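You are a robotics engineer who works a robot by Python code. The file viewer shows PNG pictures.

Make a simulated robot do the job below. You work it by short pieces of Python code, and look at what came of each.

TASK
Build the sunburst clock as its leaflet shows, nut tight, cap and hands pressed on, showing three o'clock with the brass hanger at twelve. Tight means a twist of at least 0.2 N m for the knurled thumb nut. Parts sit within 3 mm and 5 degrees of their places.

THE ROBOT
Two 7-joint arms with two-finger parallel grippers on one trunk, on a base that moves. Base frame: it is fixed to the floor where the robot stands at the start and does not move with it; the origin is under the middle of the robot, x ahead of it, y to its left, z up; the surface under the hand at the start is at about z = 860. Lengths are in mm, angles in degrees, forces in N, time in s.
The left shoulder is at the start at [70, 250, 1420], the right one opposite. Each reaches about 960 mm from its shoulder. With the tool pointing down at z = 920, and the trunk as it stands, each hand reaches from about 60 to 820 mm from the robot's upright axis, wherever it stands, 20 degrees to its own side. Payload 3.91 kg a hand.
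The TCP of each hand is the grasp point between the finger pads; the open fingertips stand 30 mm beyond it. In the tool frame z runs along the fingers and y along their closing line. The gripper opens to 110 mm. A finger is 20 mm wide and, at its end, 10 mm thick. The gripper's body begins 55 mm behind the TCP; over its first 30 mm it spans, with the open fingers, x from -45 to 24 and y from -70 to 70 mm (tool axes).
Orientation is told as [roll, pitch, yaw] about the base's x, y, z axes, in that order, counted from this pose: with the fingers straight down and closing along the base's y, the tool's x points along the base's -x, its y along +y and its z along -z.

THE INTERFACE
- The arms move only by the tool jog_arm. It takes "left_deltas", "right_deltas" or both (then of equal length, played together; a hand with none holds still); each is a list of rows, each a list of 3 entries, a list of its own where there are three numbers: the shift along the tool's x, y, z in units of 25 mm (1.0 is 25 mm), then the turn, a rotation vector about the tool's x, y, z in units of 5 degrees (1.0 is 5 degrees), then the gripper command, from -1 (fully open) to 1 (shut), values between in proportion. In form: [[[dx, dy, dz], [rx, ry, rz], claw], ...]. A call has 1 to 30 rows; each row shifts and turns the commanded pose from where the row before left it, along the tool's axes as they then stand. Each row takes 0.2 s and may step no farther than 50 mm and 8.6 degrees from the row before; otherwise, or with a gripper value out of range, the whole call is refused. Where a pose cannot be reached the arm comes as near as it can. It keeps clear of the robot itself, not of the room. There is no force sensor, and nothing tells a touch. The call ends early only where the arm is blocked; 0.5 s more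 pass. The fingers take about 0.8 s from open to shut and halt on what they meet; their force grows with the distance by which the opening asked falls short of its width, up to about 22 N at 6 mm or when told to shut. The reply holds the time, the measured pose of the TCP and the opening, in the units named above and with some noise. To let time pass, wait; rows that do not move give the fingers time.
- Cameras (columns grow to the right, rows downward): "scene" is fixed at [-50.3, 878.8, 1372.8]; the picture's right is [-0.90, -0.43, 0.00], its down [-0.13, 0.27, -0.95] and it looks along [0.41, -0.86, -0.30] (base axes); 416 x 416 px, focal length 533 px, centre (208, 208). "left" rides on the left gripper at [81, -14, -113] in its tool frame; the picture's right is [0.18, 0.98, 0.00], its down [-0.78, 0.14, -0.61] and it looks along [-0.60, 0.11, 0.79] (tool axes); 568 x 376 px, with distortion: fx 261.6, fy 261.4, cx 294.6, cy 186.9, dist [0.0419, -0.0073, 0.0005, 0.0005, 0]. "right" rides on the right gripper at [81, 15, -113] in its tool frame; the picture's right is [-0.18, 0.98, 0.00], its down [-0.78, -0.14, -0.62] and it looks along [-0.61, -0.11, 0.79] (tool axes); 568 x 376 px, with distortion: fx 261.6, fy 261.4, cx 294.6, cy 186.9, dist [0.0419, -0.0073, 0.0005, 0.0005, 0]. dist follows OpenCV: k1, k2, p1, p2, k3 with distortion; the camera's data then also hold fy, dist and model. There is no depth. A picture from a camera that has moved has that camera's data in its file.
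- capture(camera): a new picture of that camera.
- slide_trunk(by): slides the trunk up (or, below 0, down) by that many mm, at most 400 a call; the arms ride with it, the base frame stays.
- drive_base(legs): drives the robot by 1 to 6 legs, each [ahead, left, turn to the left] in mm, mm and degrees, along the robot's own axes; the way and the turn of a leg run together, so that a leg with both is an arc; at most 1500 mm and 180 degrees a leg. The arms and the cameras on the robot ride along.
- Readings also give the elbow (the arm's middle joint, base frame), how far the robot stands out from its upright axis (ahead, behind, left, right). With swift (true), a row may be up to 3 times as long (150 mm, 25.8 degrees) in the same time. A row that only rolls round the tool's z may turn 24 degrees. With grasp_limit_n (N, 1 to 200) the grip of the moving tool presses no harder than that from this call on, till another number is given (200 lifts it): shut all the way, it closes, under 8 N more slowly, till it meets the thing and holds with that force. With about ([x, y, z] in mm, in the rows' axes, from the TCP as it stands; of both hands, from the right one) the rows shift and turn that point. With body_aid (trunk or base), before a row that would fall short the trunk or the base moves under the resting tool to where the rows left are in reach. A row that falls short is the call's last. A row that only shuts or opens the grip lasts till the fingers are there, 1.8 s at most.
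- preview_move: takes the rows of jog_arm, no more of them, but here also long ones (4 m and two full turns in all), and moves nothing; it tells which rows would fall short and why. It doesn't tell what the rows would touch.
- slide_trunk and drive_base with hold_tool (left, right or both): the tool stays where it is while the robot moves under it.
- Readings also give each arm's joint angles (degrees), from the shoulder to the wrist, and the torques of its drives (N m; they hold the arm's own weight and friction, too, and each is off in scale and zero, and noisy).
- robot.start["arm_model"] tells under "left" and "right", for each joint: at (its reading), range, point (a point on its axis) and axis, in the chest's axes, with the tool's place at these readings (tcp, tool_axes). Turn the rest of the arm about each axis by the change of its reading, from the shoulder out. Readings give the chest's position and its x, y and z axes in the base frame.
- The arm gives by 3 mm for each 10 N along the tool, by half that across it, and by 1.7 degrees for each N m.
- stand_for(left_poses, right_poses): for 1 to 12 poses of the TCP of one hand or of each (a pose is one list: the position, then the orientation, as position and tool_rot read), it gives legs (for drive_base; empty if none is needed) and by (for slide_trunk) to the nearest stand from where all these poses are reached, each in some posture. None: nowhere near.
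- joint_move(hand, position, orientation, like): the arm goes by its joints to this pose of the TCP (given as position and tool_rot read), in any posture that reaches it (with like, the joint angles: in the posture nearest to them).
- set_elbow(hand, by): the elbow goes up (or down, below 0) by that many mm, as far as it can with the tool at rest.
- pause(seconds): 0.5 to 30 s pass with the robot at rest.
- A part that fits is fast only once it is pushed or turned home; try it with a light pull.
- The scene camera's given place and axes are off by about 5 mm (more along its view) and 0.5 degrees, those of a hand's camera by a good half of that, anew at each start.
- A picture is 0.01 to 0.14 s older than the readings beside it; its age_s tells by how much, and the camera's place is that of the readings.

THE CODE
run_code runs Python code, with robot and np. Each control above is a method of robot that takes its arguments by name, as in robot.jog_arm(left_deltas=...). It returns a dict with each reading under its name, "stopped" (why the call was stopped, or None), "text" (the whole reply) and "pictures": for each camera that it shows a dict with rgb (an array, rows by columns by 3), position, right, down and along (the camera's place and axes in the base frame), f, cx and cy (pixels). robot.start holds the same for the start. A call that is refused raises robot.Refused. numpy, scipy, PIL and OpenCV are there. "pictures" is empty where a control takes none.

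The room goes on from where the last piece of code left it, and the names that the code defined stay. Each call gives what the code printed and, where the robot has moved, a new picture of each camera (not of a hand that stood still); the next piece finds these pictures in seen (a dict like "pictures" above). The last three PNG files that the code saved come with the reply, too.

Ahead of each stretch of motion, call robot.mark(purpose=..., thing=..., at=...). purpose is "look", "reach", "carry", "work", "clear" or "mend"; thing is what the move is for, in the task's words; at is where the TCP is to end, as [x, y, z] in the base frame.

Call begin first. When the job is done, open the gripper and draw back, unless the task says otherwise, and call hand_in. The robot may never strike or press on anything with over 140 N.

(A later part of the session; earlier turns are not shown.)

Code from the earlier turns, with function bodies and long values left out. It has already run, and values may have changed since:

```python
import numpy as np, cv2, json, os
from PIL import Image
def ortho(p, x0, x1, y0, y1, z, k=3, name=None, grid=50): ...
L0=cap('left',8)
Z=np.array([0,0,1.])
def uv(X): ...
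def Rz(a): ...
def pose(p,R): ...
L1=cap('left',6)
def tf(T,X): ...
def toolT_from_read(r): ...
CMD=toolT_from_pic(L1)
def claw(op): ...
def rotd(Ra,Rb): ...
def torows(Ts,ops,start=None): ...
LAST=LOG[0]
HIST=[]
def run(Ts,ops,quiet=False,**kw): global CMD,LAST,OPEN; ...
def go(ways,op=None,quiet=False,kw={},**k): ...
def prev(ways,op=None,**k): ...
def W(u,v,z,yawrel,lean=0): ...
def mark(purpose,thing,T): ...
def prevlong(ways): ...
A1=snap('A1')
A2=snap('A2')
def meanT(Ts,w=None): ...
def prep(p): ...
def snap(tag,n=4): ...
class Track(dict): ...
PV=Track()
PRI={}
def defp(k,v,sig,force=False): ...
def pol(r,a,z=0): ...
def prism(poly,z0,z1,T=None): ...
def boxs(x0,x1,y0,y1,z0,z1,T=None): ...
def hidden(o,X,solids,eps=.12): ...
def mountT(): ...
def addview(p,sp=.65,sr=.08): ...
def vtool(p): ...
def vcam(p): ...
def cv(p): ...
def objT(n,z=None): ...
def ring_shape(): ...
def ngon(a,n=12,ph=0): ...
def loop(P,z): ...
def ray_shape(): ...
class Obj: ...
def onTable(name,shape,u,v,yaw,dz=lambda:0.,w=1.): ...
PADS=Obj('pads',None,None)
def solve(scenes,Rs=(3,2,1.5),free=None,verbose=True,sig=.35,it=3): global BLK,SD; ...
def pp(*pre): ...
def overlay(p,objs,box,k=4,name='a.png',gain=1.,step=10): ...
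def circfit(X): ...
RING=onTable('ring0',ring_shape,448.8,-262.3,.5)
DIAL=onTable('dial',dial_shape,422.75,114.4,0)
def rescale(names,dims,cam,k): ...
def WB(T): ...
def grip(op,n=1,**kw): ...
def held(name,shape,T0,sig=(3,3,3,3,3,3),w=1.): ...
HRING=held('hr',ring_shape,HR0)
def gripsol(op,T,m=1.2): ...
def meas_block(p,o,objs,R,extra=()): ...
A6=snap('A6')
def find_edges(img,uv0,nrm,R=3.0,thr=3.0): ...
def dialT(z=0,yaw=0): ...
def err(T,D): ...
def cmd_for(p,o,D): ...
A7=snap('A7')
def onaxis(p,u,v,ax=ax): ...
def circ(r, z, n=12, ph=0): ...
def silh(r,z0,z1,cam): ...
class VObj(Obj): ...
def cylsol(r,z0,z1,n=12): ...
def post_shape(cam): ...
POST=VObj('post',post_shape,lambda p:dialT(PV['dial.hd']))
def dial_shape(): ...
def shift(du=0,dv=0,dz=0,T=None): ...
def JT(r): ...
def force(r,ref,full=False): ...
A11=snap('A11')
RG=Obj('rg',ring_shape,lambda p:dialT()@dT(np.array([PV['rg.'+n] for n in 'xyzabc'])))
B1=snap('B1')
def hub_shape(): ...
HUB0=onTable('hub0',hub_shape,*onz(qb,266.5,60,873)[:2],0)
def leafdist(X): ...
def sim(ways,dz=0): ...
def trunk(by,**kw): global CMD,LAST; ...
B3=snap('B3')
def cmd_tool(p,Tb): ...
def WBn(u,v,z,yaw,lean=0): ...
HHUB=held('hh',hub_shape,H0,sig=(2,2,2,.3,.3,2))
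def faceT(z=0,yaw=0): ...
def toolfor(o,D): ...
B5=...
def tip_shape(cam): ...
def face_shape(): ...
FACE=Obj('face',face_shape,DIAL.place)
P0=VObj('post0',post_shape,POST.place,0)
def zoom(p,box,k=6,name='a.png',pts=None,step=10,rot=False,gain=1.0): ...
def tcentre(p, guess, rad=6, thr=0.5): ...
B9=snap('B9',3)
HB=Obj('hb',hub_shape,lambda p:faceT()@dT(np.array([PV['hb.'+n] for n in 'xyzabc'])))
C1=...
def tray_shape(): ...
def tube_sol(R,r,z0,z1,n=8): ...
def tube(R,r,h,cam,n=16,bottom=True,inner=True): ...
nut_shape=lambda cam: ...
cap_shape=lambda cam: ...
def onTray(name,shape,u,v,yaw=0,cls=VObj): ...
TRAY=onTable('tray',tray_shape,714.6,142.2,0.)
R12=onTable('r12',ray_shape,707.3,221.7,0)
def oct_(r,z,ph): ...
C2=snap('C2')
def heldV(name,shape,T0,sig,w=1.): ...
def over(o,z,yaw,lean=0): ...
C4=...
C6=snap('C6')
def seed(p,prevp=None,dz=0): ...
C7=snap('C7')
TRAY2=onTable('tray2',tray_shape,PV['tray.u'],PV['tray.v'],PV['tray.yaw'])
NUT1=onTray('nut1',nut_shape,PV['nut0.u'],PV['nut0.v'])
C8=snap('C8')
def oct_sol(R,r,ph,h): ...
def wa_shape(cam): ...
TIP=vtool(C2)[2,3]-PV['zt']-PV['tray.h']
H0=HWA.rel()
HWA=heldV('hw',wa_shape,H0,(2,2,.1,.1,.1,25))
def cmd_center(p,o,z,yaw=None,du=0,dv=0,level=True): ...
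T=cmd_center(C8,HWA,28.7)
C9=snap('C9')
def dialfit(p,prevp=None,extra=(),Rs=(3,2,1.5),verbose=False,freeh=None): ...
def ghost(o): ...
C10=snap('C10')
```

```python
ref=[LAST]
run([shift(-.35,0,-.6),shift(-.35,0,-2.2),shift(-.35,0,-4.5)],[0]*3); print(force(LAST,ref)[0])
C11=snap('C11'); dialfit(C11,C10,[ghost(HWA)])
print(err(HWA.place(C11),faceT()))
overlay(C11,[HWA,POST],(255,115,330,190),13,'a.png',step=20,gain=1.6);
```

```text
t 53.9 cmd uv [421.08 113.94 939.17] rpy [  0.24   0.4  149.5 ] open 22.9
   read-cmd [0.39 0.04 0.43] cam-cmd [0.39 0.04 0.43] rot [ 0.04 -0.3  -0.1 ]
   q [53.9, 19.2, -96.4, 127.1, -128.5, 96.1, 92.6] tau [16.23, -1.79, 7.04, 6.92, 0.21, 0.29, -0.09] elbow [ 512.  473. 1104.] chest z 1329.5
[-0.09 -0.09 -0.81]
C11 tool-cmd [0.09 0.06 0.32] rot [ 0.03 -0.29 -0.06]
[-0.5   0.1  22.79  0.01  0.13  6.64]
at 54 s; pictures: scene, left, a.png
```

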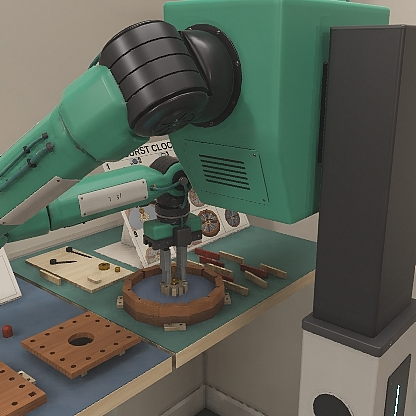

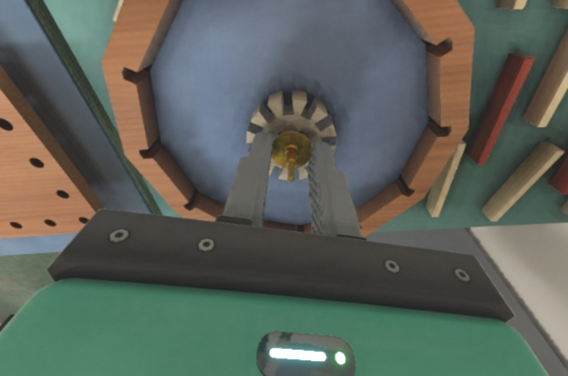

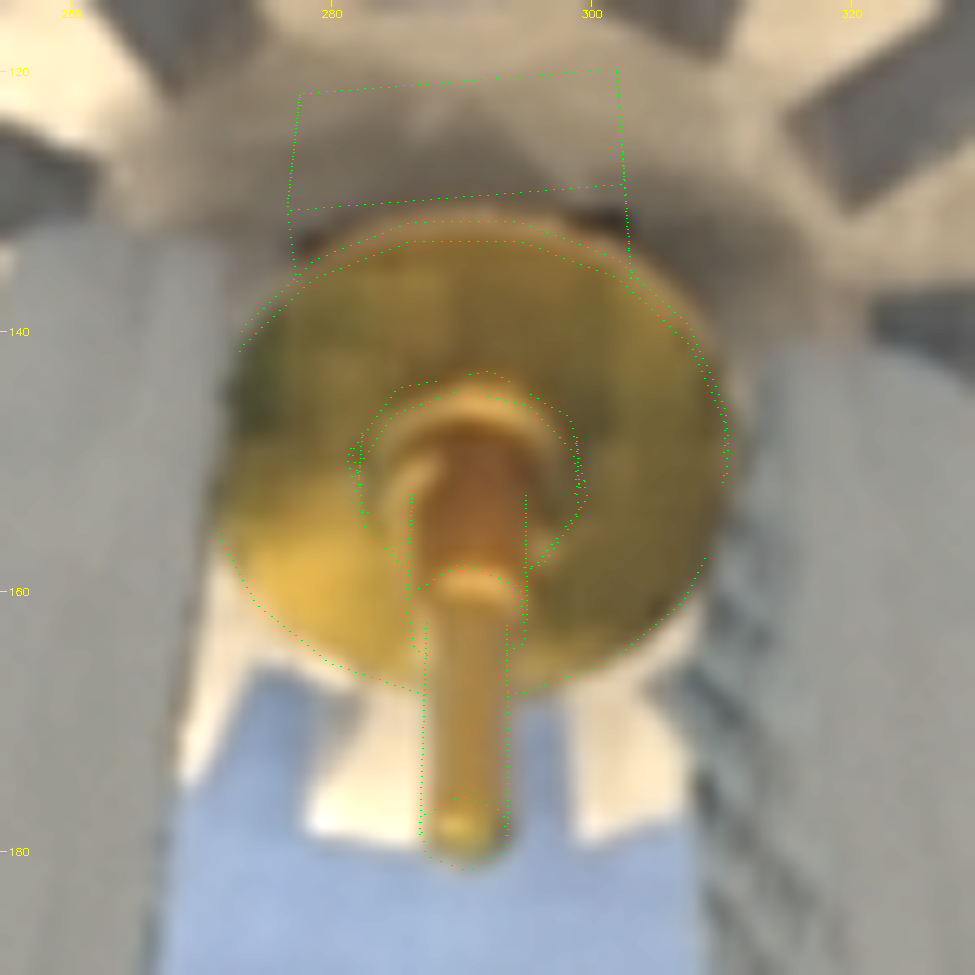

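```python
run([shift(.4,0,-2.5),shift(.45,0,-5.3),shift(.45,0,-6.3)],[0]*3); print(force(LAST,ref)[0])
mark('clear','washer',shift(0,0,50))
grip(34)
C12=snap('C12'); dialfit(C12,C11); print('tip above face',vtool(C12)[2,3]-TIP-faceT()[2,3])
WAP=VObj('wap',wa_shape,lambda p:faceT(PV['hub.h']))
overlay(C12,[WAP,POST,HB],(245,105,340,195),11,'a.png',step=20,gain=1.6)
def orthoB(p,c,z,half=20,k=16,name=None,gain=1.):
    im=ortho(cv(p),c[0]-half,c[0]+half,c[1]-half,c[1]+half,z,k,None,grid=10); im=np.clip(im*float(gain),0,255).astype(np.uint8)
    if name: Image.fromarray(im).save(name)
    return im
zn=PV['zt']+PV['tray.h']+8.2
Image.fromarray(np.hstack([orthoB(C7,(655.1,108.9),zn),orthoB(C6,(655.1,108.9),zn)])).save('b.png')
```

```text
t 54.8 cmd uv [421.53 113.94 932.87] rpy [  0.24   0.4  149.5 ] open 22.9
   read-cmd [0.14 0.82 2.03] cam-cmd [0.14 0.82 2.03] rot [ 0.04 -0.3  -0.1 ]
   q [53.6, 19.4, -96.8, 126.5, -129.2, 95.5, 92.1] tau [16.08, -0.77, 7.07, 7.4, 0.2, 0.21, -0.12] elbow [ 511.  475. 1100.] chest z 1329.5
[-0.02 -0.11 -0.89]
t 55.6 cmd uv [421.53 113.94 932.87] rpy [  0.24   0.4  149.5 ] open 33.9
   read-cmd [0.   0.57 2.43] cam-cmd [0.   0.57 2.43] rot [-0.06 -0.    0.  ]
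   q [53.5, 19.5, -96.8, 126.6, -129.4, 95.4, 92.2] tau [16.51, -0.64, 7.47, 6.81, 0.31, 0.31, -0.18] elbow [ 511.  475. 1100.] chest z 1329.5
C12 tool-cmd [0.28 0.19 0.98] rot [-0.07 -0.07 -0.07]
tip above face 16.869429156432375
at 56 s; pictures: scene, left, a.png, b.png
```

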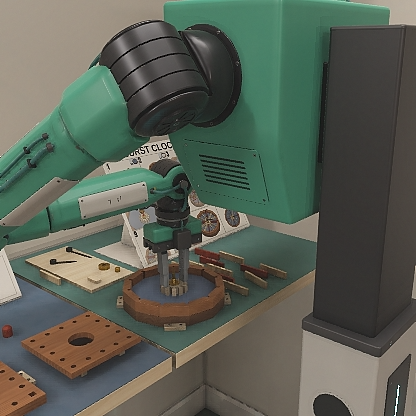

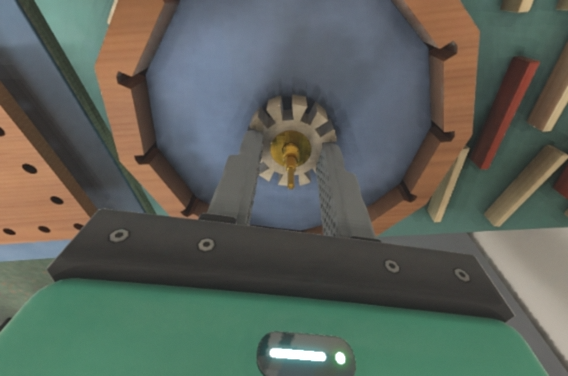

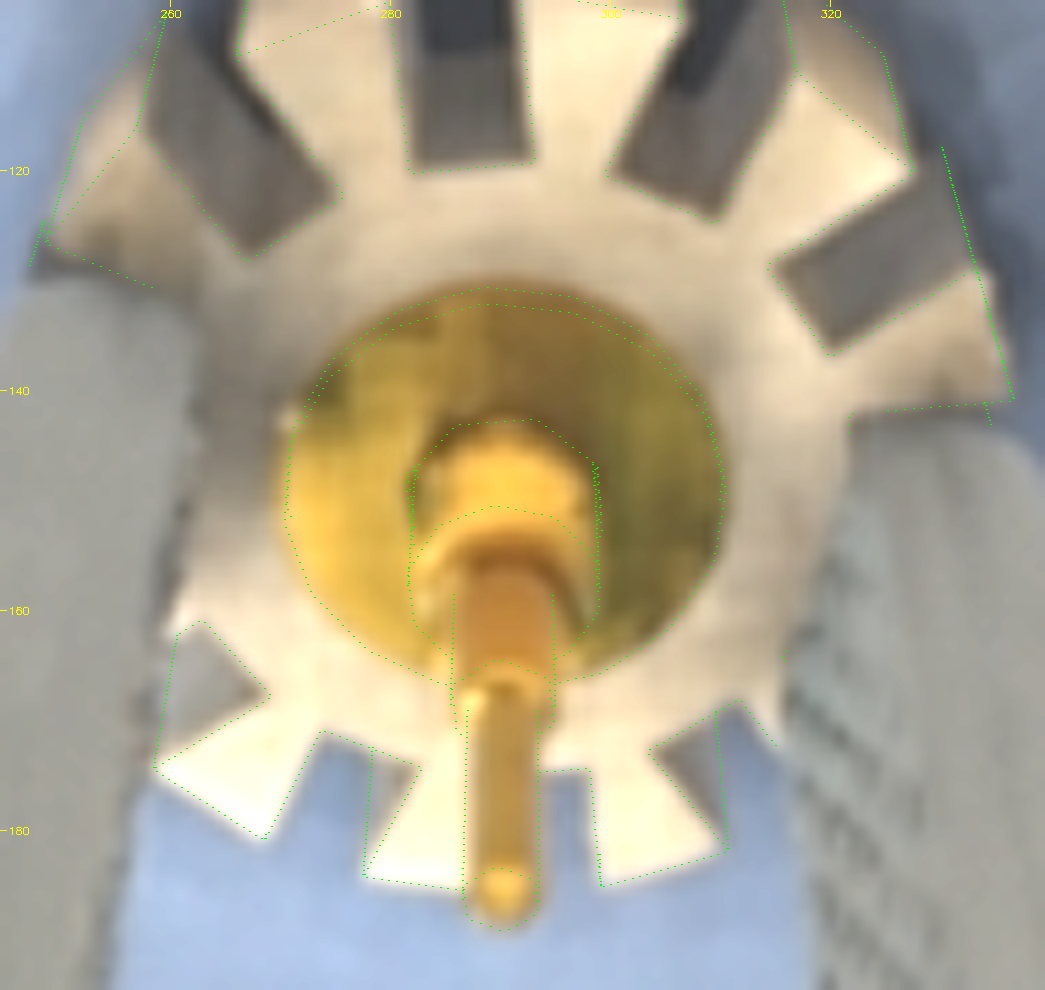

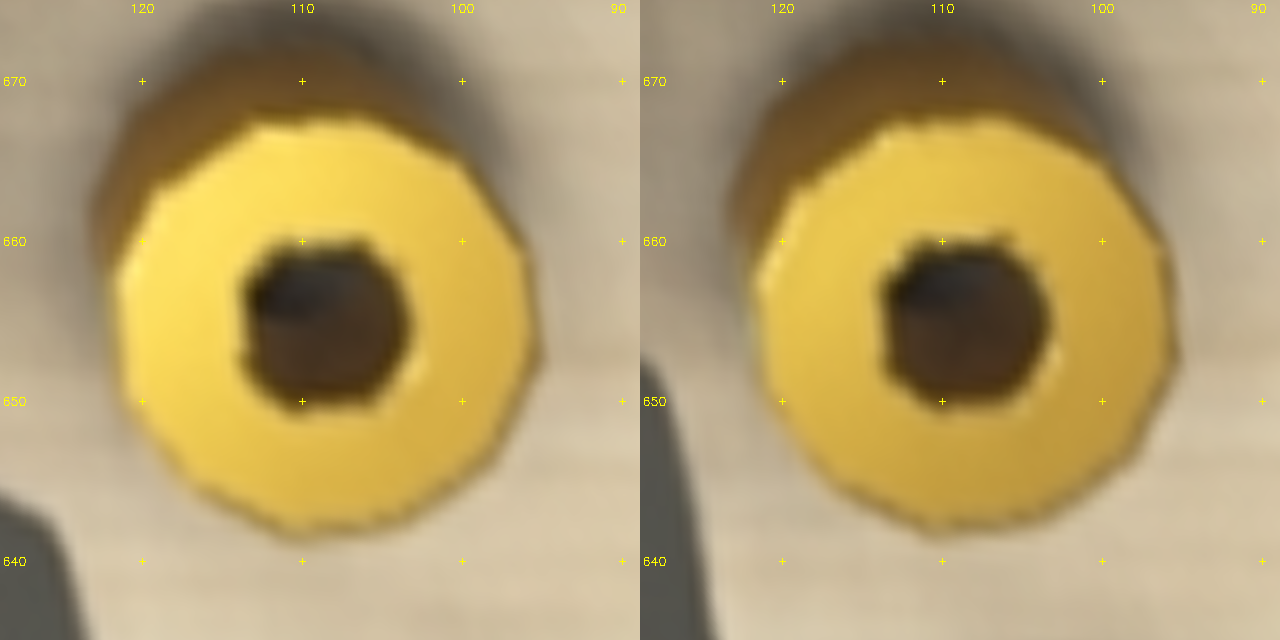

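```python
def nut_shape(cam):
    a,r,h=PV['nut.R'],PV['nut.r'],PV['nut.h']; P=ngon(a,12,15)
    return np.array(loop(P,h)+loop(P,0)+[(x,x+Z*h) for x in P]+oct_(r,h,22.5)),oct_sol(a,r,22.5,h)
PV['nut.R']=12.9; PV['nut.r']=5.3; PV['nut.h']=8.3; NUT1.shape=nut_shape; PV['nut1.yaw']=6; PRI['nut1.yaw']=(6,10)
solve([(C6,[TRAY2,NUT1,R12]),(C7,[TRAY2,NUT1,R12])],(3,2,1.5),free=lambda n:n[:3] in('C6.','C7.','nut') or n[:5] in('tray2',)); pp('nut.','nut1','tray2')
nu,nv=PV['nut1.u'],PV['nut1.v']
ways=[shift(0,0,30),W(428,116,982,172),W(560,140,975,215),W(nu-5,nv+6,940,244),W(nu,nv,920,246)]
sim(ways); r=prev(ways)
mark('reach','knurled thumb nut',W(nu,nv,898,246))
if 'every row' in r['text']:
    go(ways,38,step=34,kw=dict(grasp_limit_n=200))
    D1=snap('D1'); addview(D1)
    solve([(C6,[TRAY2,NUT1,R12]),(C7,[TRAY2,NUT1,R12]),(D1,[TRAY2,NUT1])],(4,3,2,1.5),free=lambda n:n[:3] in('C6.','C7.','D1.','nut') or n[:5] in('tray2',)); pp('nut.','nut1','tray2','D1')
    overlay(D1,[TRAY2,NUT1],(200,60,420,200),6,'a.png',step=20)
```

```text
C6/tray2 n121 r0.08  C6/nut1 n59 r0.27  C6/r12 n198 r0.19  C7/tray2 n194 r0.08  C7/nut1 n58 r0.44  C7/r12 n185 r0.12
nut.R=12.84(0.04)  nut.r=5.41(0.07)  nut.h=9.62(0.16)  tray2.u=714.86(0.30)  tray2.v=139.99(0.11)  tray2.yaw=0.37(0.12)  nut1.u=655.25(0.20)  nut1.v=108.67(0.15)  nut1.yaw=4.65(0.99)
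 sim [  56.   19.  -94.  128. -126.   98.   93.] 0.0 elbow [ 520.  470. 1111.] wrist [ 420.  115. 1153.] forearm to leaflets [296. 264.] wrist [203. 338.]
 sim [  56.   19.  -91.  129. -123.  101.   99.] 0.0 elbow [ 521.  470. 1113.] wrist [ 428.  116. 1172.] forearm to leaflets [299. 264.] wrist [208. 339.]
 sim [  54.   24.  -78.  115. -121.   99.  120.] 0.0 elbow [ 509.  504. 1116.] wrist [ 560.  140. 1165.] forearm to leaflets [197. 265.] wrist [121. 232.]
 sim [  53.   17.  -74.   96. -125.   96.  135.] 0.0 elbow [ 516.  459. 1101.] wrist [ 650.  115. 1130.] forearm to leaflets [103. 208.] wrist [ 67. 203.]
 sim [  52.   16.  -74.   93. -126.   94.  136.] 0.0 elbow [ 513.  450. 1093.] wrist [ 655.  109. 1110.] forearm to leaflets [ 88. 202.] wrist [ 61. 205.]
14 rows: every row is in reach
t 58.8 cmd uv [655.25 108.67 920.  ] rpy [   0.     0.  -129.5] open 36.9
   read-cmd [-0.12  0.58 -1.  ] cam-cmd [-0.12  0.58 -1.  ] rot [ 0.2 -0.2  0.3]
   q [51.5, 16.4, -74.0, 93.7, -126.4, 94.8, 136.1] tau [22.03, -1.38, 8.42, 7.04, 0.23, 0.15, -0.15] elbow [ 514.  456. 1090.] chest z 1329.6
D1 tool-cmd [ 0.01  0.63 -1.34] rot [ 0.17 -0.19  0.32]
C6/tray2 n118 r0.09  C6/nut1 n57 r0.25  C6/r12 n199 r0.19  C7/tray2 n195 r0.12  C7/nut1 n59 r0.43  C7/r12 n185 r0.12  D1/tray2 n184 r0.20  D1/nut1 n52 r0.53
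nut.R=12.81(0.04)  nut.r=5.32(0.06)  nut.h=9.88(0.14)  tray2.u=714.84(0.25)  tray2.v=139.98(0.11)  tray2.yaw=0.44(0.09)  nut1.u=655.48(0.18)  nut1.v=108.57(0.14)  nut1.yaw=5.89(0.85)  D1.x=0.80(0.21)  D1.y=-0.53(0.21)  D1.z=0.09(0.35)  D1.a=-0.02(0.07)  D1.b=-0.00(0.08)  D1.c=0.03(0.07)
at 59 s; pictures: scene, left, a.png
```

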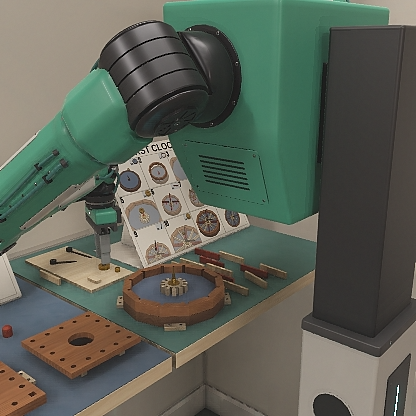

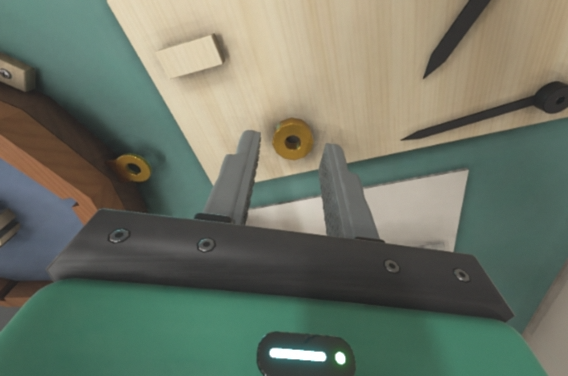

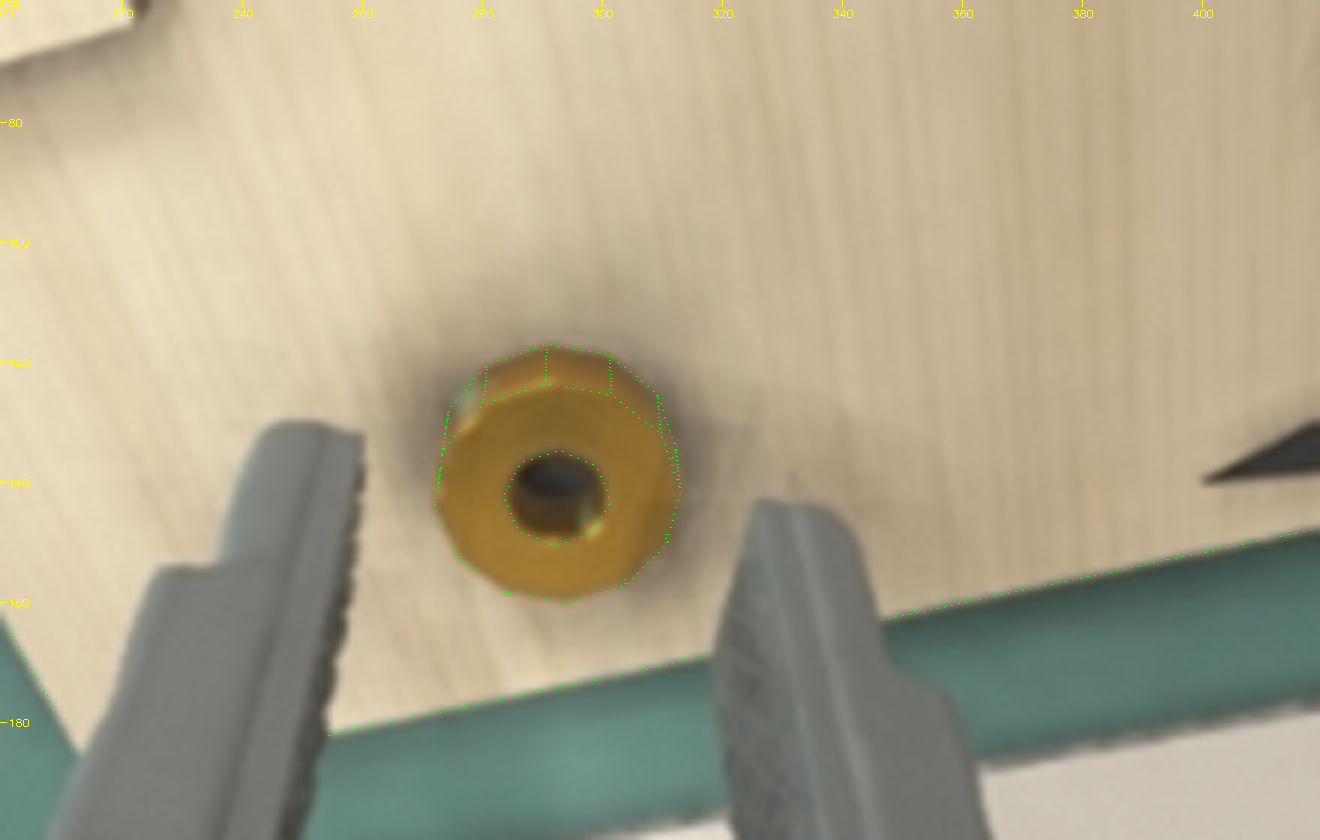

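```python
ZTRAY=PV['zt']+PV['tray.h']; ref=[LAST]
T=cmd_tool(D1,WBn(PV['nut1.u'],PV['nut1.v'],ZTRAY+TIP+1.3,240+PV['nut1.yaw']))
run([shift(0,0,11,T),shift(0,0,3,T),T],[35,33,33]); print(force(LAST,ref)[0])
grip(0)
D2=snap('D2'); addview(D2); seed(D2,D1)
solve([(D2,[TRAY2,ghost(NUT1)])],(3,2,1.5),free=lambda n:n[:3]=='D2.'); print('tip above tray',vtool(D2)[2,3]-ZTRAY-TIP,SD['D2.z'])
H0=np.linalg.inv(vtool(D2))@NUT1.place(D2); H0[1,3]=0; print(H0[:3,3])
HNUT=heldV('hn',nut_shape,H0,(2,2,.3,.15,.15,3))
solve([(D2,[HNUT])],(3,2,1.5),free=lambda n:n[:3]=='hn.'); pp('hn.'); print(HNUT.rel()[:3,3])
overlay(D2,[HNUT],(250,115,335,190),12,'b.png',gain=1.3)
if 23<LAST['left_opening']<27:
    Tt=over(HNUT,58,238)
    ways=[shift(0,0,20),W(640,122,940,245),W(560,135,982,242),shift(14,3,12,Tt),Tt]; sim(ways); r=prev(ways)
    mark('carry','knurled thumb nut',over(HNUT,27,238))
    if 'every row' in r['text']:
        go(ways,step=32)
        D3=snap('D3'); dialfit(D3,None,[HNUT],(4,3,2,1.5),True,'hn.'); pp('hn.'); print(err(HNUT.place(D3),faceT()))
        overlay(D3,[HNUT,HB,POST],(245,65,345,185),10,'a.png',step=20,gain=1.3)
```

```text
t 59.8 cmd uv [655.72 107.03 899.76] rpy [   0.15    0.19 -129.26] open 33.0
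   read-cmd [-0.17  0.36  0.14] cam-cmd [-0.17  0.36  0.14] rot [0.05 0.11 0.14]
   q [50.5, 15.8, -75.0, 91.8, -128.1, 93.0, 136.0] tau [21.34, -1.27, 8.1, 7.21, 0.2, 0.19, -0.21] elbow [ 509.  451. 1085.] chest z 1329.6
[ 0.14 -0.13  0.57]
t 60.4 cmd uv [655.72 107.03 899.76] rpy [   0.15    0.19 -129.26] open 24.5
   read-cmd [ 0.17  0.24 -0.06] cam-cmd [ 0.17  0.24 -0.06] rot [0.25 0.21 0.24]
   q [50.5, 15.7, -75.0, 91.7, -128.1, 93.1, 135.9] tau [22.37, -2.48, 8.58, 7.02, 0.26, 0.31, -0.11] elbow [ 510.  450. 1086.] chest z 1329.6
D2 tool-cmd [ 0.21 -0.15 -0.81] rot [0.26 0.17 0.18]
D2/tray2 n198 r0.06
tip above tray 1.8571306802490852 0.46583334304444785
[ 0.95  0.   33.54]
D2/hn n49 r0.34
hn.x=-0.18(0.08)  hn.y=-0.49(0.14)  hn.z=-0.09(0.25)  hn.a=0.04(0.15)  hn.b=0.01(0.15)  hn.c=-1.36(1.20)
[ 0.44  0.08 33.63]
 sim [  52.   16.  -74.   92. -127.   95.  136.] 0.0 elbow [ 513.  448. 1092.] wrist [ 655.  107. 1110.] forearm to leaflets [ 87. 202.] wrist [ 59. 206.]
 sim [  52.   18.  -73.   98. -125.   97.  137.] 0.0 elbow [ 510.  467. 1097.] wrist [ 640.  122. 1130.] forearm to leaflets [114. 213.] wrist [ 74. 199.]
 sim [  51.   22.  -73.  115. -124.  104.  145.] 0.0 elbow [ 499.  492. 1095.] wrist [ 560.  135. 1172.] forearm to leaflets [197. 266.] wrist [120. 238.]
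 sim [  45.   18.  -80.  129. -128.  110.  158.] 0.0 elbow [ 480.  466. 1061.] wrist [ 436.  117. 1178.] forearm to leaflets [296. 273.] wrist [205. 334.]
 sim [  44.   18.  -82.  129. -130.  110.  159.] 0.0 elbow [ 473.  463. 1053.] wrist [ 422.  114. 1166.] forearm to leaflets [301. 275.] wrist [209. 342.]
9 rows: every row is in reach
t 63.2 cmd uv [422.18 113.84 976.48] rpy [   0.     0.  -137.5] open 24.5
   read-cmd [0.07 0.67 0.22] cam-cmd [0.07 0.67 0.22] rot [ 0.1  0.2 -0. ]
   q [44.5, 17.8, -82.9, 130.0, -129.9, 109.9, 160.1] tau [14.8, -1.44, 6.47, 7.42, 0.26, 0.22, -0.14] elbow [ 478.  465. 1056.] chest z 1330.2
D3 tool-cmd [-0.08  0.54  0.34] rot [0.18 0.21 0.05]
D3/hb n142 r0.16  D3/rg n453 r0.18  D3/face n139 r0.81  D3/hn n47 r0.27
hn.x=-0.07(0.08)  hn.y=-0.11(0.15)  hn.z=0.20(0.25)  hn.a=-0.04(0.15)  hn.b=0.03(0.15)  hn.c=-3.48(1.46)
[ 0.41  2.27 58.46 -0.16  0.2  -5.79]
at 63 s; pictures: scene, left, b.png, a.png
```

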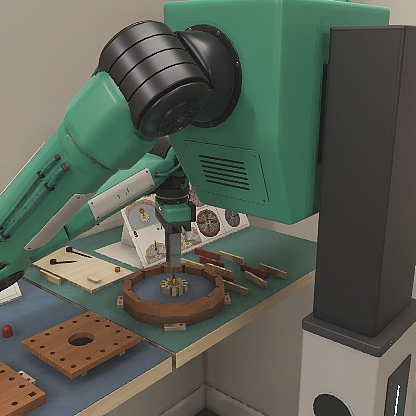

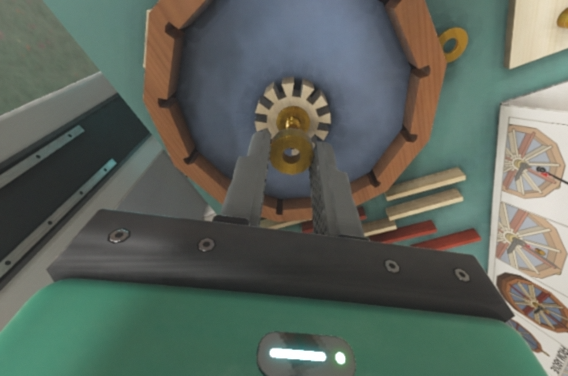

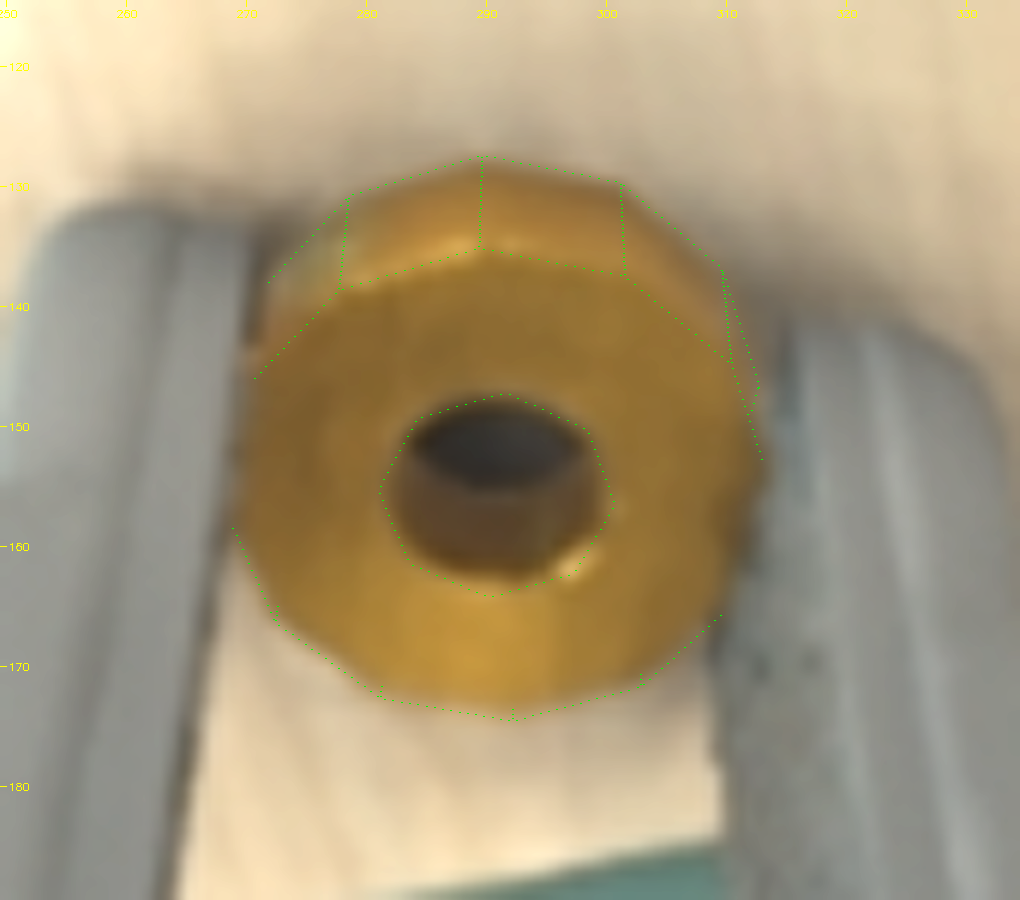

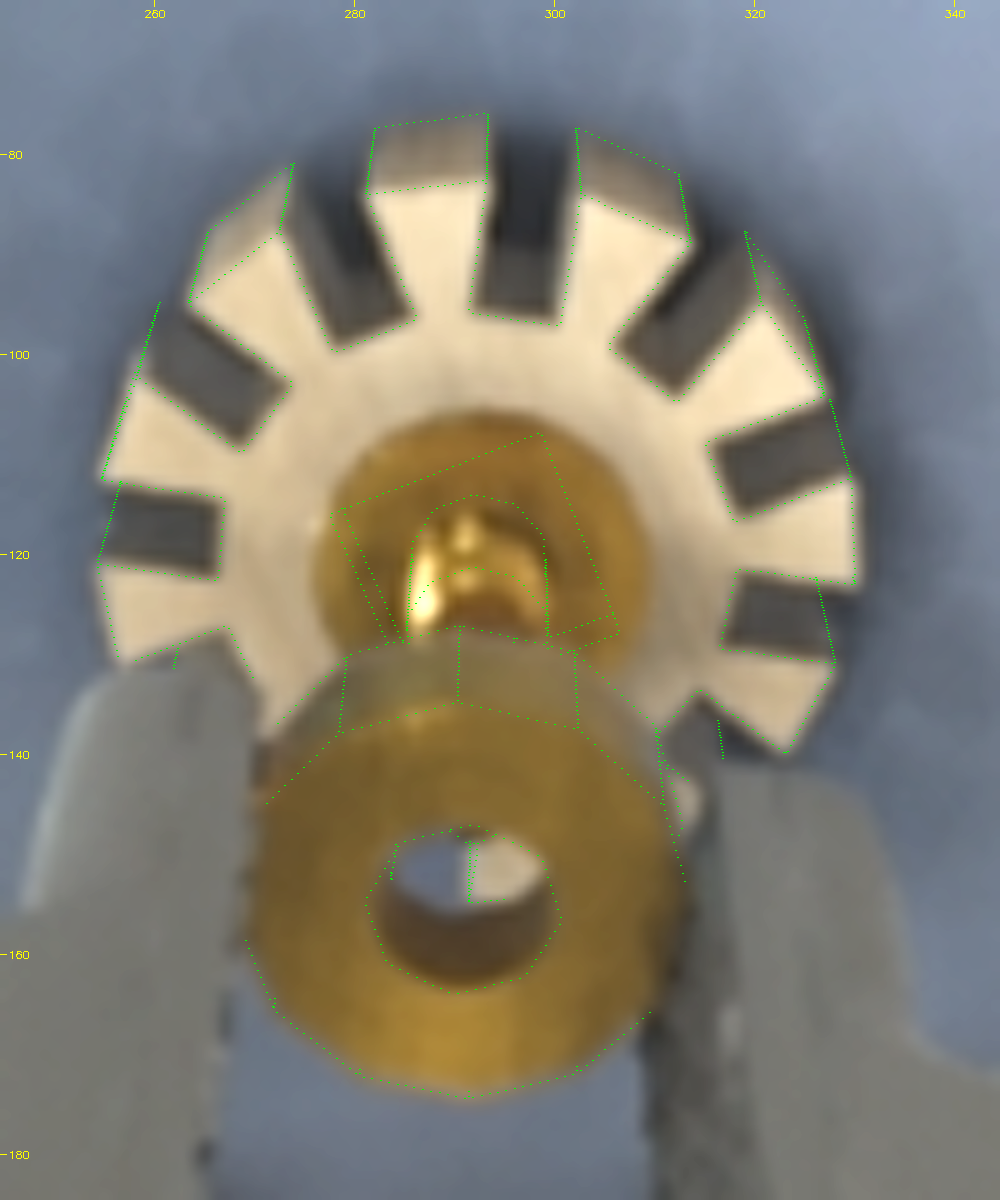

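```python
FACE.w=.4
WAG=ghost(WAP)
SC=[(A1,[DIAL,RING,PADS]),(A2,[RING,PADS]),(A6,[HRING,DIAL,POST]),(A7,[HRING,DIAL,POST]),(A11,[RG,FACE,POST]),(B3,[HUB0,PADS]),(B9,[HB,RG,FACE,P0]),(L0,[TRAY,R12,DIAL,PADS]),(L1,[TRAY,R12,PADS]),(B1,[TRAY,HUB0,RG,FACE]),(B5,[HHUB,RG,FACE,P0]),(C1,[TRAY,R12,PADS]),(C4,[HB,RG,FACE,P0]),(C8,[ghost(HWA),HB,RG,FACE,P0]),(C9,[ghost(HWA),HB,RG,FACE,P0]),(C12,[WAG,HB,RG,FACE,POST,PADS]),(C7,[TRAY2,NUT1,R12]),(D1,[TRAY2,NUT1,PADS,RG]),(D3,[HNUT,WAG,HB,RG,FACE,P0])]
solve(SC,(2,1.5),verbose=False); pp('m','zt','tray.','pad','dial','ring.','rg.','hb.','hub.','post','hn.')
for p,_ in SC: print(p['tag'],(vtool(p)[:3,3]-p['tool0'][:3,3]).round(1), ((vtool(p)[:3,3]-uv(p['cmd'][:3,3])).round(1) if p['cmd'] is not None else ''),end=' | ')
print(); print(mountT()[:3,3], HNUT.rel()[:3,3], err(HNUT.place(D3),faceT()))
```

```text
mx=0.17(0.09)  my=0.17(0.27)  mz=-1.27(0.36)  ma=0.12(0.03)  mb=-0.07(0.03)  mc=-0.02(0.03)  zt=857.71(0.58)  ring.ao=102.40(0.11)  ring.ai=87.27(0.09)  ring.h=20.47(0.07)  ring.sw=6.79(0.02)  ring.rs=96.05(0.10)  dial.ab=101.71(0.13)  dial.ad=86.01(0.10)  dial.hb=22.49(0.42)  dial.hd=4.94(0.13)  padw=9.74(0.05)  dial.u=422.29(0.19)  dial.v=113.90(0.19)  dial.yaw=0.11(0.12)  post.s=15.93(0.08)  post.h=13.63(0.19)  post.r1=5.04(0.03)  post.h1=26.50(0.19)  post.r2=2.56(0.04)  post.h2=37.52(0.18)  post.r3=1.73(0.03)  post.h3=53.29(0.15)  rg.x=0.11(0.06)  rg.y=0.09(0.04)  rg.c=-0.09(0.12)  rg.z=0.03(0.09)  rg.a=0.04(0.04)  rg.b=-0.04(0.04)  hub.a=27.86(0.03)  hub.h=15.65(0.13)  hub.sw=6.45(0.02)  hub.rs=19.01(0.03)  hub.q=16.64(0.05)  hb.x=-0.27(0.07)  hb.y=-0.04(0.05)  hb.z=0.11(0.09)  hb.a=-0.04(0.10)  hb.b=0.09(0.11)  hb.c=0.01(0.12)  tray.L=260.07(0.42)  tray.W=123.74(0.24)  tray.h=7.56(0.47)  tray.u=715.06(0.27)  tray.v=141.61(0.26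)  tray.yaw=-0.03(0.09)  padtip=30.53(0.43)  padgap=0.99(0.10)  hn.x=0.02(0.11)  hn.y=0.08(0.25)  hn.z=0.06(0.28)  hn.a=-0.03(0.15)  hn.b=0.02(0.15)  hn.c=-3.83(1.34)
A1 [-0.4  0.4  0.3] [-0.8  1.5 -0.1] | A2 [-0.5  0.2 -0.4] [-1.5  1.5  0.4] | A6 [-0.   0.4  0.8] [ 0.4 -1.  -0.5] | A7 [ 0.6 -0.8 -0.4] [ 0.7 -1.5 -0.3] | A11 [-0.2  0.2 -0.1] [-0.8 -0.2  0.7] | B3 [-0.3  0.4  0.4] [ 0.1 -0.8 -0.4] | B9 [-0.4  0.1  0.1] [0.1 1.  0.3] | L0 [-0.6  0.3  0. ]  | L1 [ 0.  -0.2 -0.2]  | B1 [-0.4 -0.3  0.3] [-0.1 -0.7  0. ] | B5 [-0.1  0.2 -0.4] [-0.6  1.  -0.2] | C1 [ 0.5 -0.4  0.1] [-0.8 -0.4  1.1] | C4 [ 0.9  0.  -0. ] [0.2 0.7 9.3] | C8 [-0.7 -0.9  0.1] [-0.2  0.5  1. ] | C9 [ 0.7  0.3 -0. ] [ 0.4 -0.1  1. ] | C12 [ 0.  -0.2 -0.2] [0.3 0.  0.8] | C7 [ 0.6 -1.1 -0.6] [0.5 0.2 0.7] | D1 [0.1 0.7 0.2] [ 0.1  1.3 -1.1] | D3 [0.  0.8 0.1] [-0.   1.3  0.4] | 
[  79.33  -12.44 -107.34] [ 1.04 -0.03 33.48] [ 0.35  2.33 58.27 -0.14  0.17 -6.16]
at 63 s; pictures: none, as the robot has not moved
```

```python
TIP=vtool(C4)[2,3]-faceT(PV['post.h3'])[2,3]; print(TIP)
T=cmd_center(D3,HNUT,29)
run([shift(0,0,27,T),shift(0,0,17,T),shift(0,0,6,T),shift(0,0,1,T),T],[0]*5)
D4=snap('D4'); dialfit(D4,D3,[ghost(HNUT),WAG]); e=err(HNUT.place(D4),faceT()); print(e)
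overlay(D4,[HNUT,HB,POST,WAP],(250,110,335,190),12,'a.png',step=20,gain=1.3);
```

```text
31.84489102052396
t 64.5 cmd uv [421.76 111.3  947.21] rpy [   0.08    0.2  -137.5 ] open 24.5
   read-cmd [0.16 1.04 0.99] cam-cmd [0.16 1.04 0.99] rot [-0.12 -0.    0.1 ]
   q [42.9, 18.7, -85.4, 127.5, -133.8, 106.3, 158.2] tau [14.62, -2.16, 6.28, 7.8, 0.2, 0.33, -0.07] elbow [ 467.  470. 1051.] chest z 1330.2
D4 tool-cmd [-0.03  0.67  0.78] rot [-0.12 -0.04  0.13]
[-0.01 -0.65 29.18 -0.36 -0.12 -6.28]
at 65 s; pictures: scene, left, a.png
```

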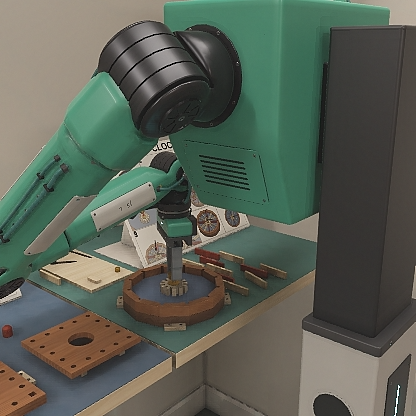

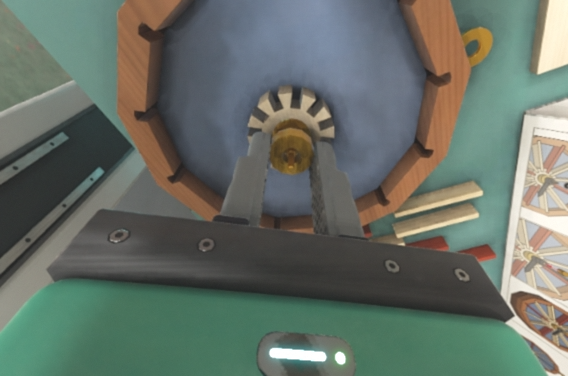

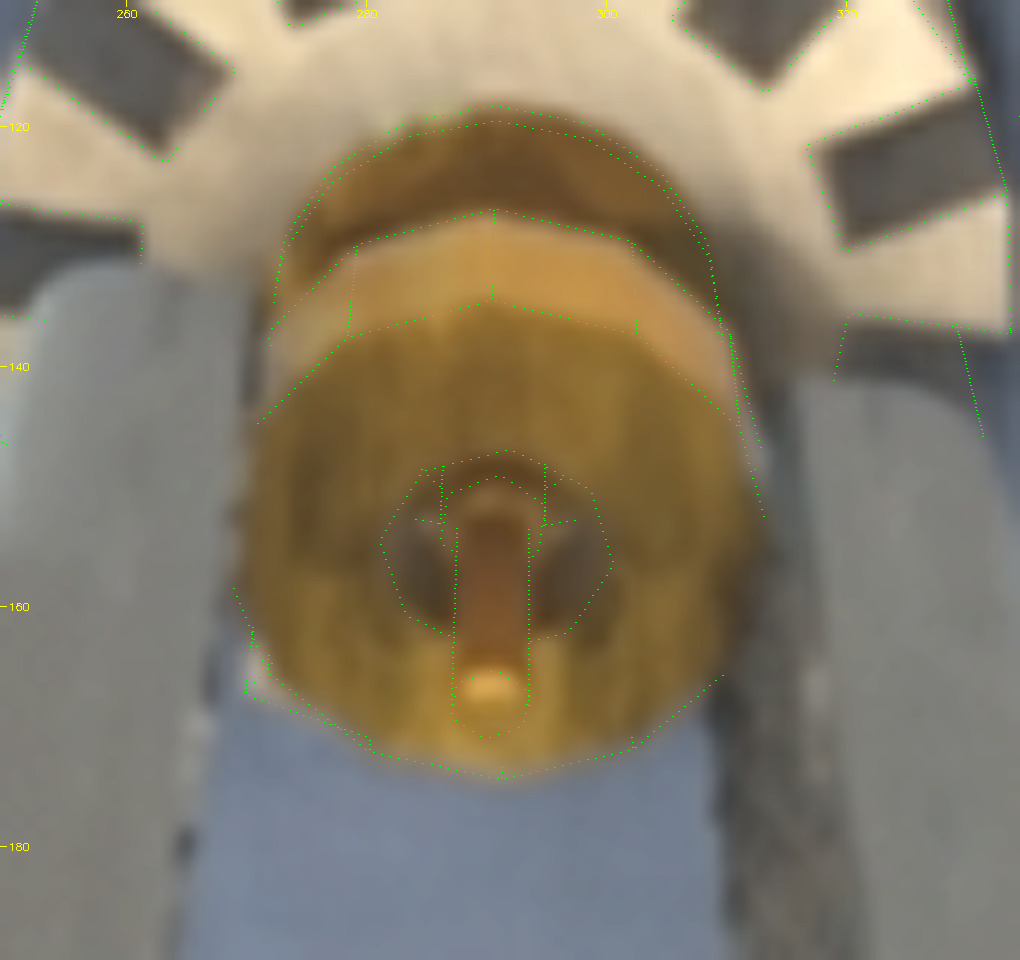

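```python
ref=[LAST]
run([shift(0,.6,-.8),shift(0,.6,-2.5),shift(0,.6,-5)],[0]*3); print(force(LAST,ref)[0])
D5=snap('D5'); dialfit(D5,D4,[ghost(HNUT),WAG]); e=err(HNUT.place(D5),faceT()); print(e)
overlay(D5,[HNUT,HB,POST,WAP],(250,110,335,190),12,'a.png',step=20,gain=1.3);
```

```text
t 65.4 cmd uv [421.76 111.9  942.21] rpy [   0.08    0.2  -137.5 ] open 24.0
   read-cmd [0.16 1.58 1.69] cam-cmd [0.16 1.58 1.69] rot [-0.12 -0.    0.1 ]
   q [42.6, 18.9, -85.8, 127.2, -134.4, 105.8, 158.0] tau [14.04, -1.44, 6.27, 7.95, 0.26, 0.15, -0.18] elbow [ 465.  469. 1051.] chest z 1330.2
[0.35 0.53 0.87]
D5 tool-cmd [-0.13  0.71  1.34] rot [-0.08  0.01  0.09]
[ 0.03 -0.08 24.53 -0.35 -0.16 -6.24]
at 65 s; pictures: scene, left, a.png
```

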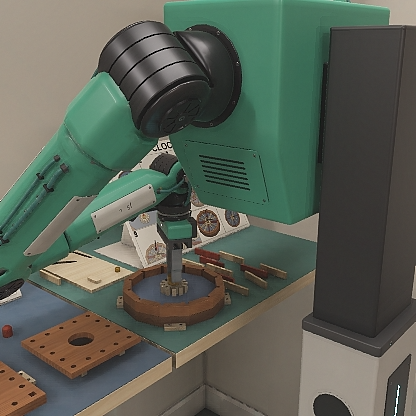

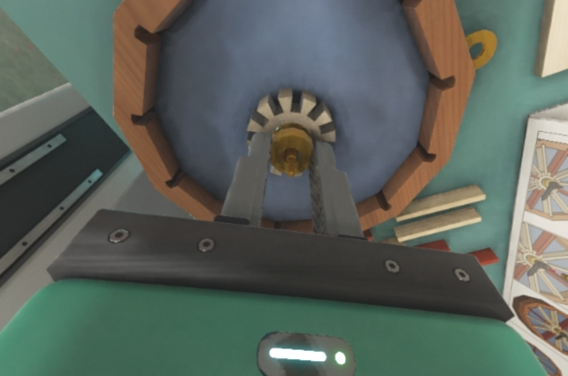

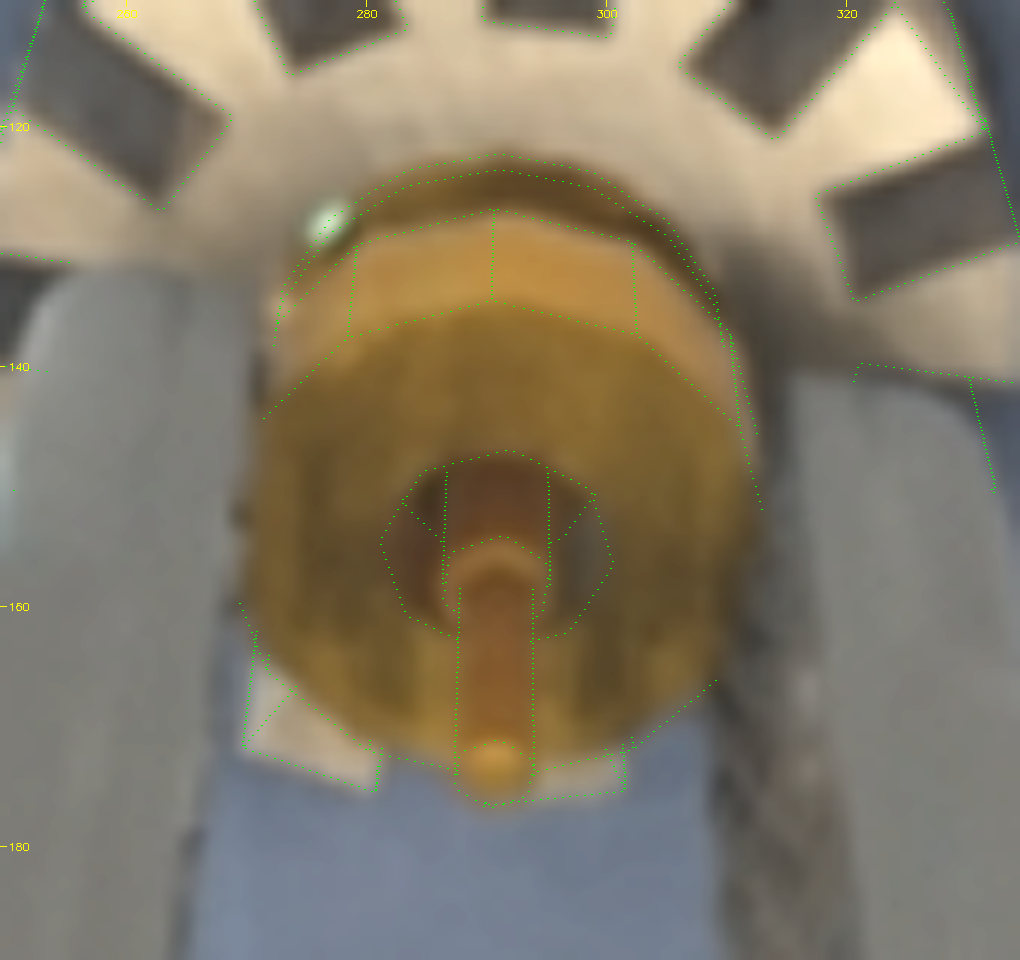

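```python
run([shift(0,0,-1.6)],[0]); print(force(LAST,ref)[0])
D6=snap('D6'); dialfit(D6,D5,[ghost(HNUT),WAG]); e=err(HNUT.place(D6),faceT()); print(e)
d2=np.clip(128+3*(D6['rgb'].astype(int)-D5['rgb']),0,255).astype(np.uint8); zoom(d2,(200,60,380,200),6,'a.png');
def turnrows(deg,dz=0,step=20,T0=None,axis=None,ramp=True):
    T0=CMD if T0 is None else T0; c=tf(T0,HNUT.rel()[:3,3]) if axis is None else axis
    n=int(np.ceil(abs(deg)/step))+(1 if ramp else 0); w=np.ones(n)
    if ramp and n>2: w[0]=.5;w[-1]=.5
    out=[]
    for f in np.cumsum(w)/w.sum():
        R=Rz(deg*f); out.append(pose(c+R@(T0[:3,3]-c)+Z*dz*f,R@T0[:3,:3]))
    return out
Ts=turnrows(-320,0,20); print(len(Ts)); print(robot.preview_move(left_deltas=torows(Ts,[0]*len(Ts)))['text'])
```

```text
t 66.1 cmd uv [421.76 111.9  940.61] rpy [   0.08    0.2  -137.5 ] open 24.0
   read-cmd [-1.34  1.38  2.39] cam-cmd [-1.34  1.38  2.39] rot [-0.02 -0.1   0.1 ]
   q [42.5, 19.0, -85.8, 127.1, -134.4, 105.7, 157.9] tau [14.41, -1.8, 5.92, 6.94, 0.05, 0.04, -0.17] elbow [ 465.  469. 1051.] chest z 1330.2
[-0.66  1.51  3.28]
D6 tool-cmd [-1.03  1.35  1.64] rot [-0.01 -0.04  0.12]
[ 0.19  0.17 23.61 -0.36 -0.06 -6.29]
17
every row is in reach
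at 66 s; pictures: scene, a.png
```

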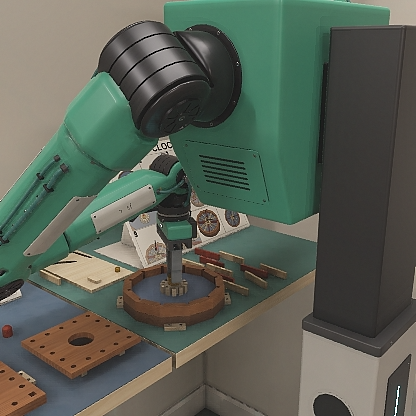

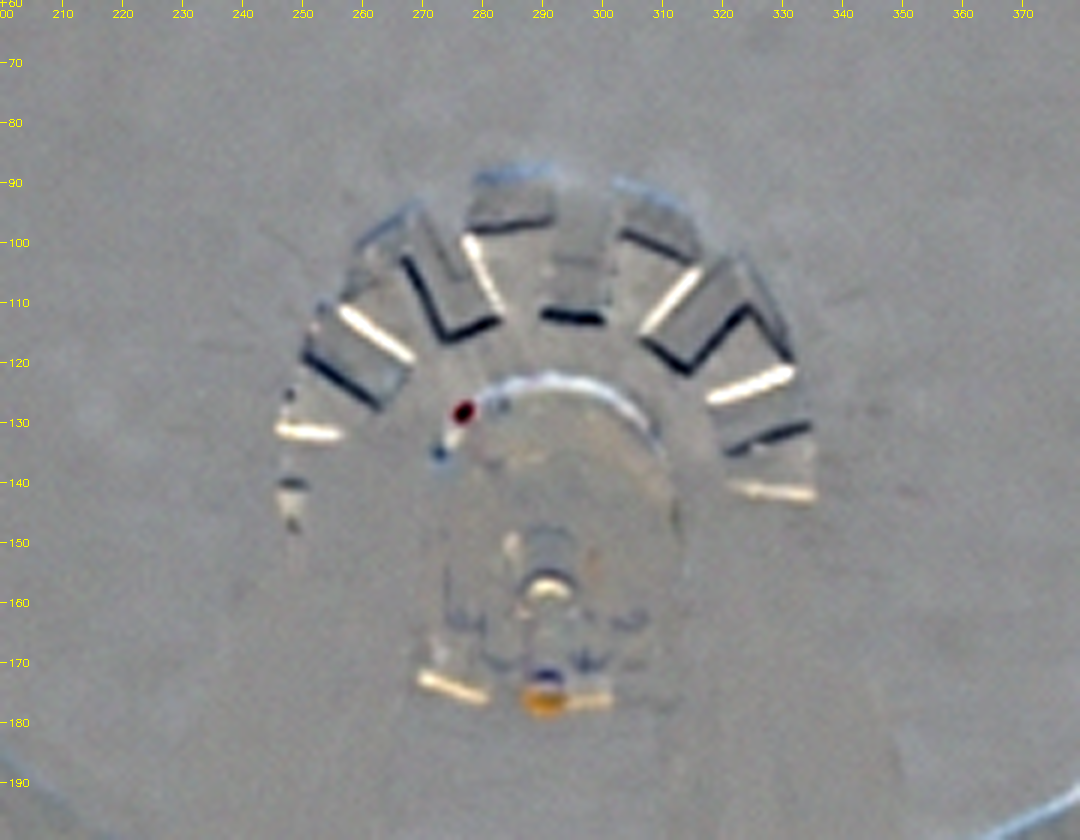

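```python
mark('work','knurled thumb nut',shift(0,0,-6))
REFN=[h['r'] for h in HIST[-3:-1]]
def twist(r): return r['left_joint torques'][6]+.14
try:
    Ts=turnrows(-160,-.8,20); run(Ts,[0]*len(Ts))
except robot.Refused as ex:
    print('refused',ex)
else:
    print(force(LAST,REFN)[0],'twist',twist(LAST))
    D7=snap('D7'); dialfit(D7,None,[HNUT,WAG],(4,3,2,1.5),True,'hn.'); pp('hn.'); e=err(HNUT.place(D7),faceT()); print(e)
    overlay(D7,[HNUT,HB,POST,WAP],(240,95,345,190),10,'a.png',step=20,gain=1.3)
```

```text
t 68.4 cmd uv [422.65 113.99 939.81] rpy [ 0.08  0.2  62.5 ] open 24.0
   read-cmd [-0.76  0.32  2.19] cam-cmd [-0.76  0.32  2.19] rot [-0.02 -0.1   0.2 ]
   q [73.7, 14.4, -113.2, 127.2, -119.6, 79.0, 16.6] tau [18.59, -1.05, 7.28, 4.06, 0.1, 0.1, -0.11] elbow [ 577.  439. 1212.] chest z 1330.0
[-2.64  1.43  2.4 ] twist 0.030000000000000013
D7 tool-cmd [-0.57  1.01  1.63] rot [-0.04 -0.1   0.16]
D7/hb n131 r0.17  D7/rg n519 r0.20  D7/face n184 r0.24  D7/hn n40 r0.39
hn.x=0.02(0.08)  hn.y=-0.09(0.14)  hn.z=-0.31(0.26)  hn.a=0.03(0.15)  hn.b=-0.03(0.15)  hn.c=-4.00(1.58)
[  -0.18   -0.39   22.59   -0.3     0.5  -166.52]
at 68 s; pictures: scene, left, a.png
```

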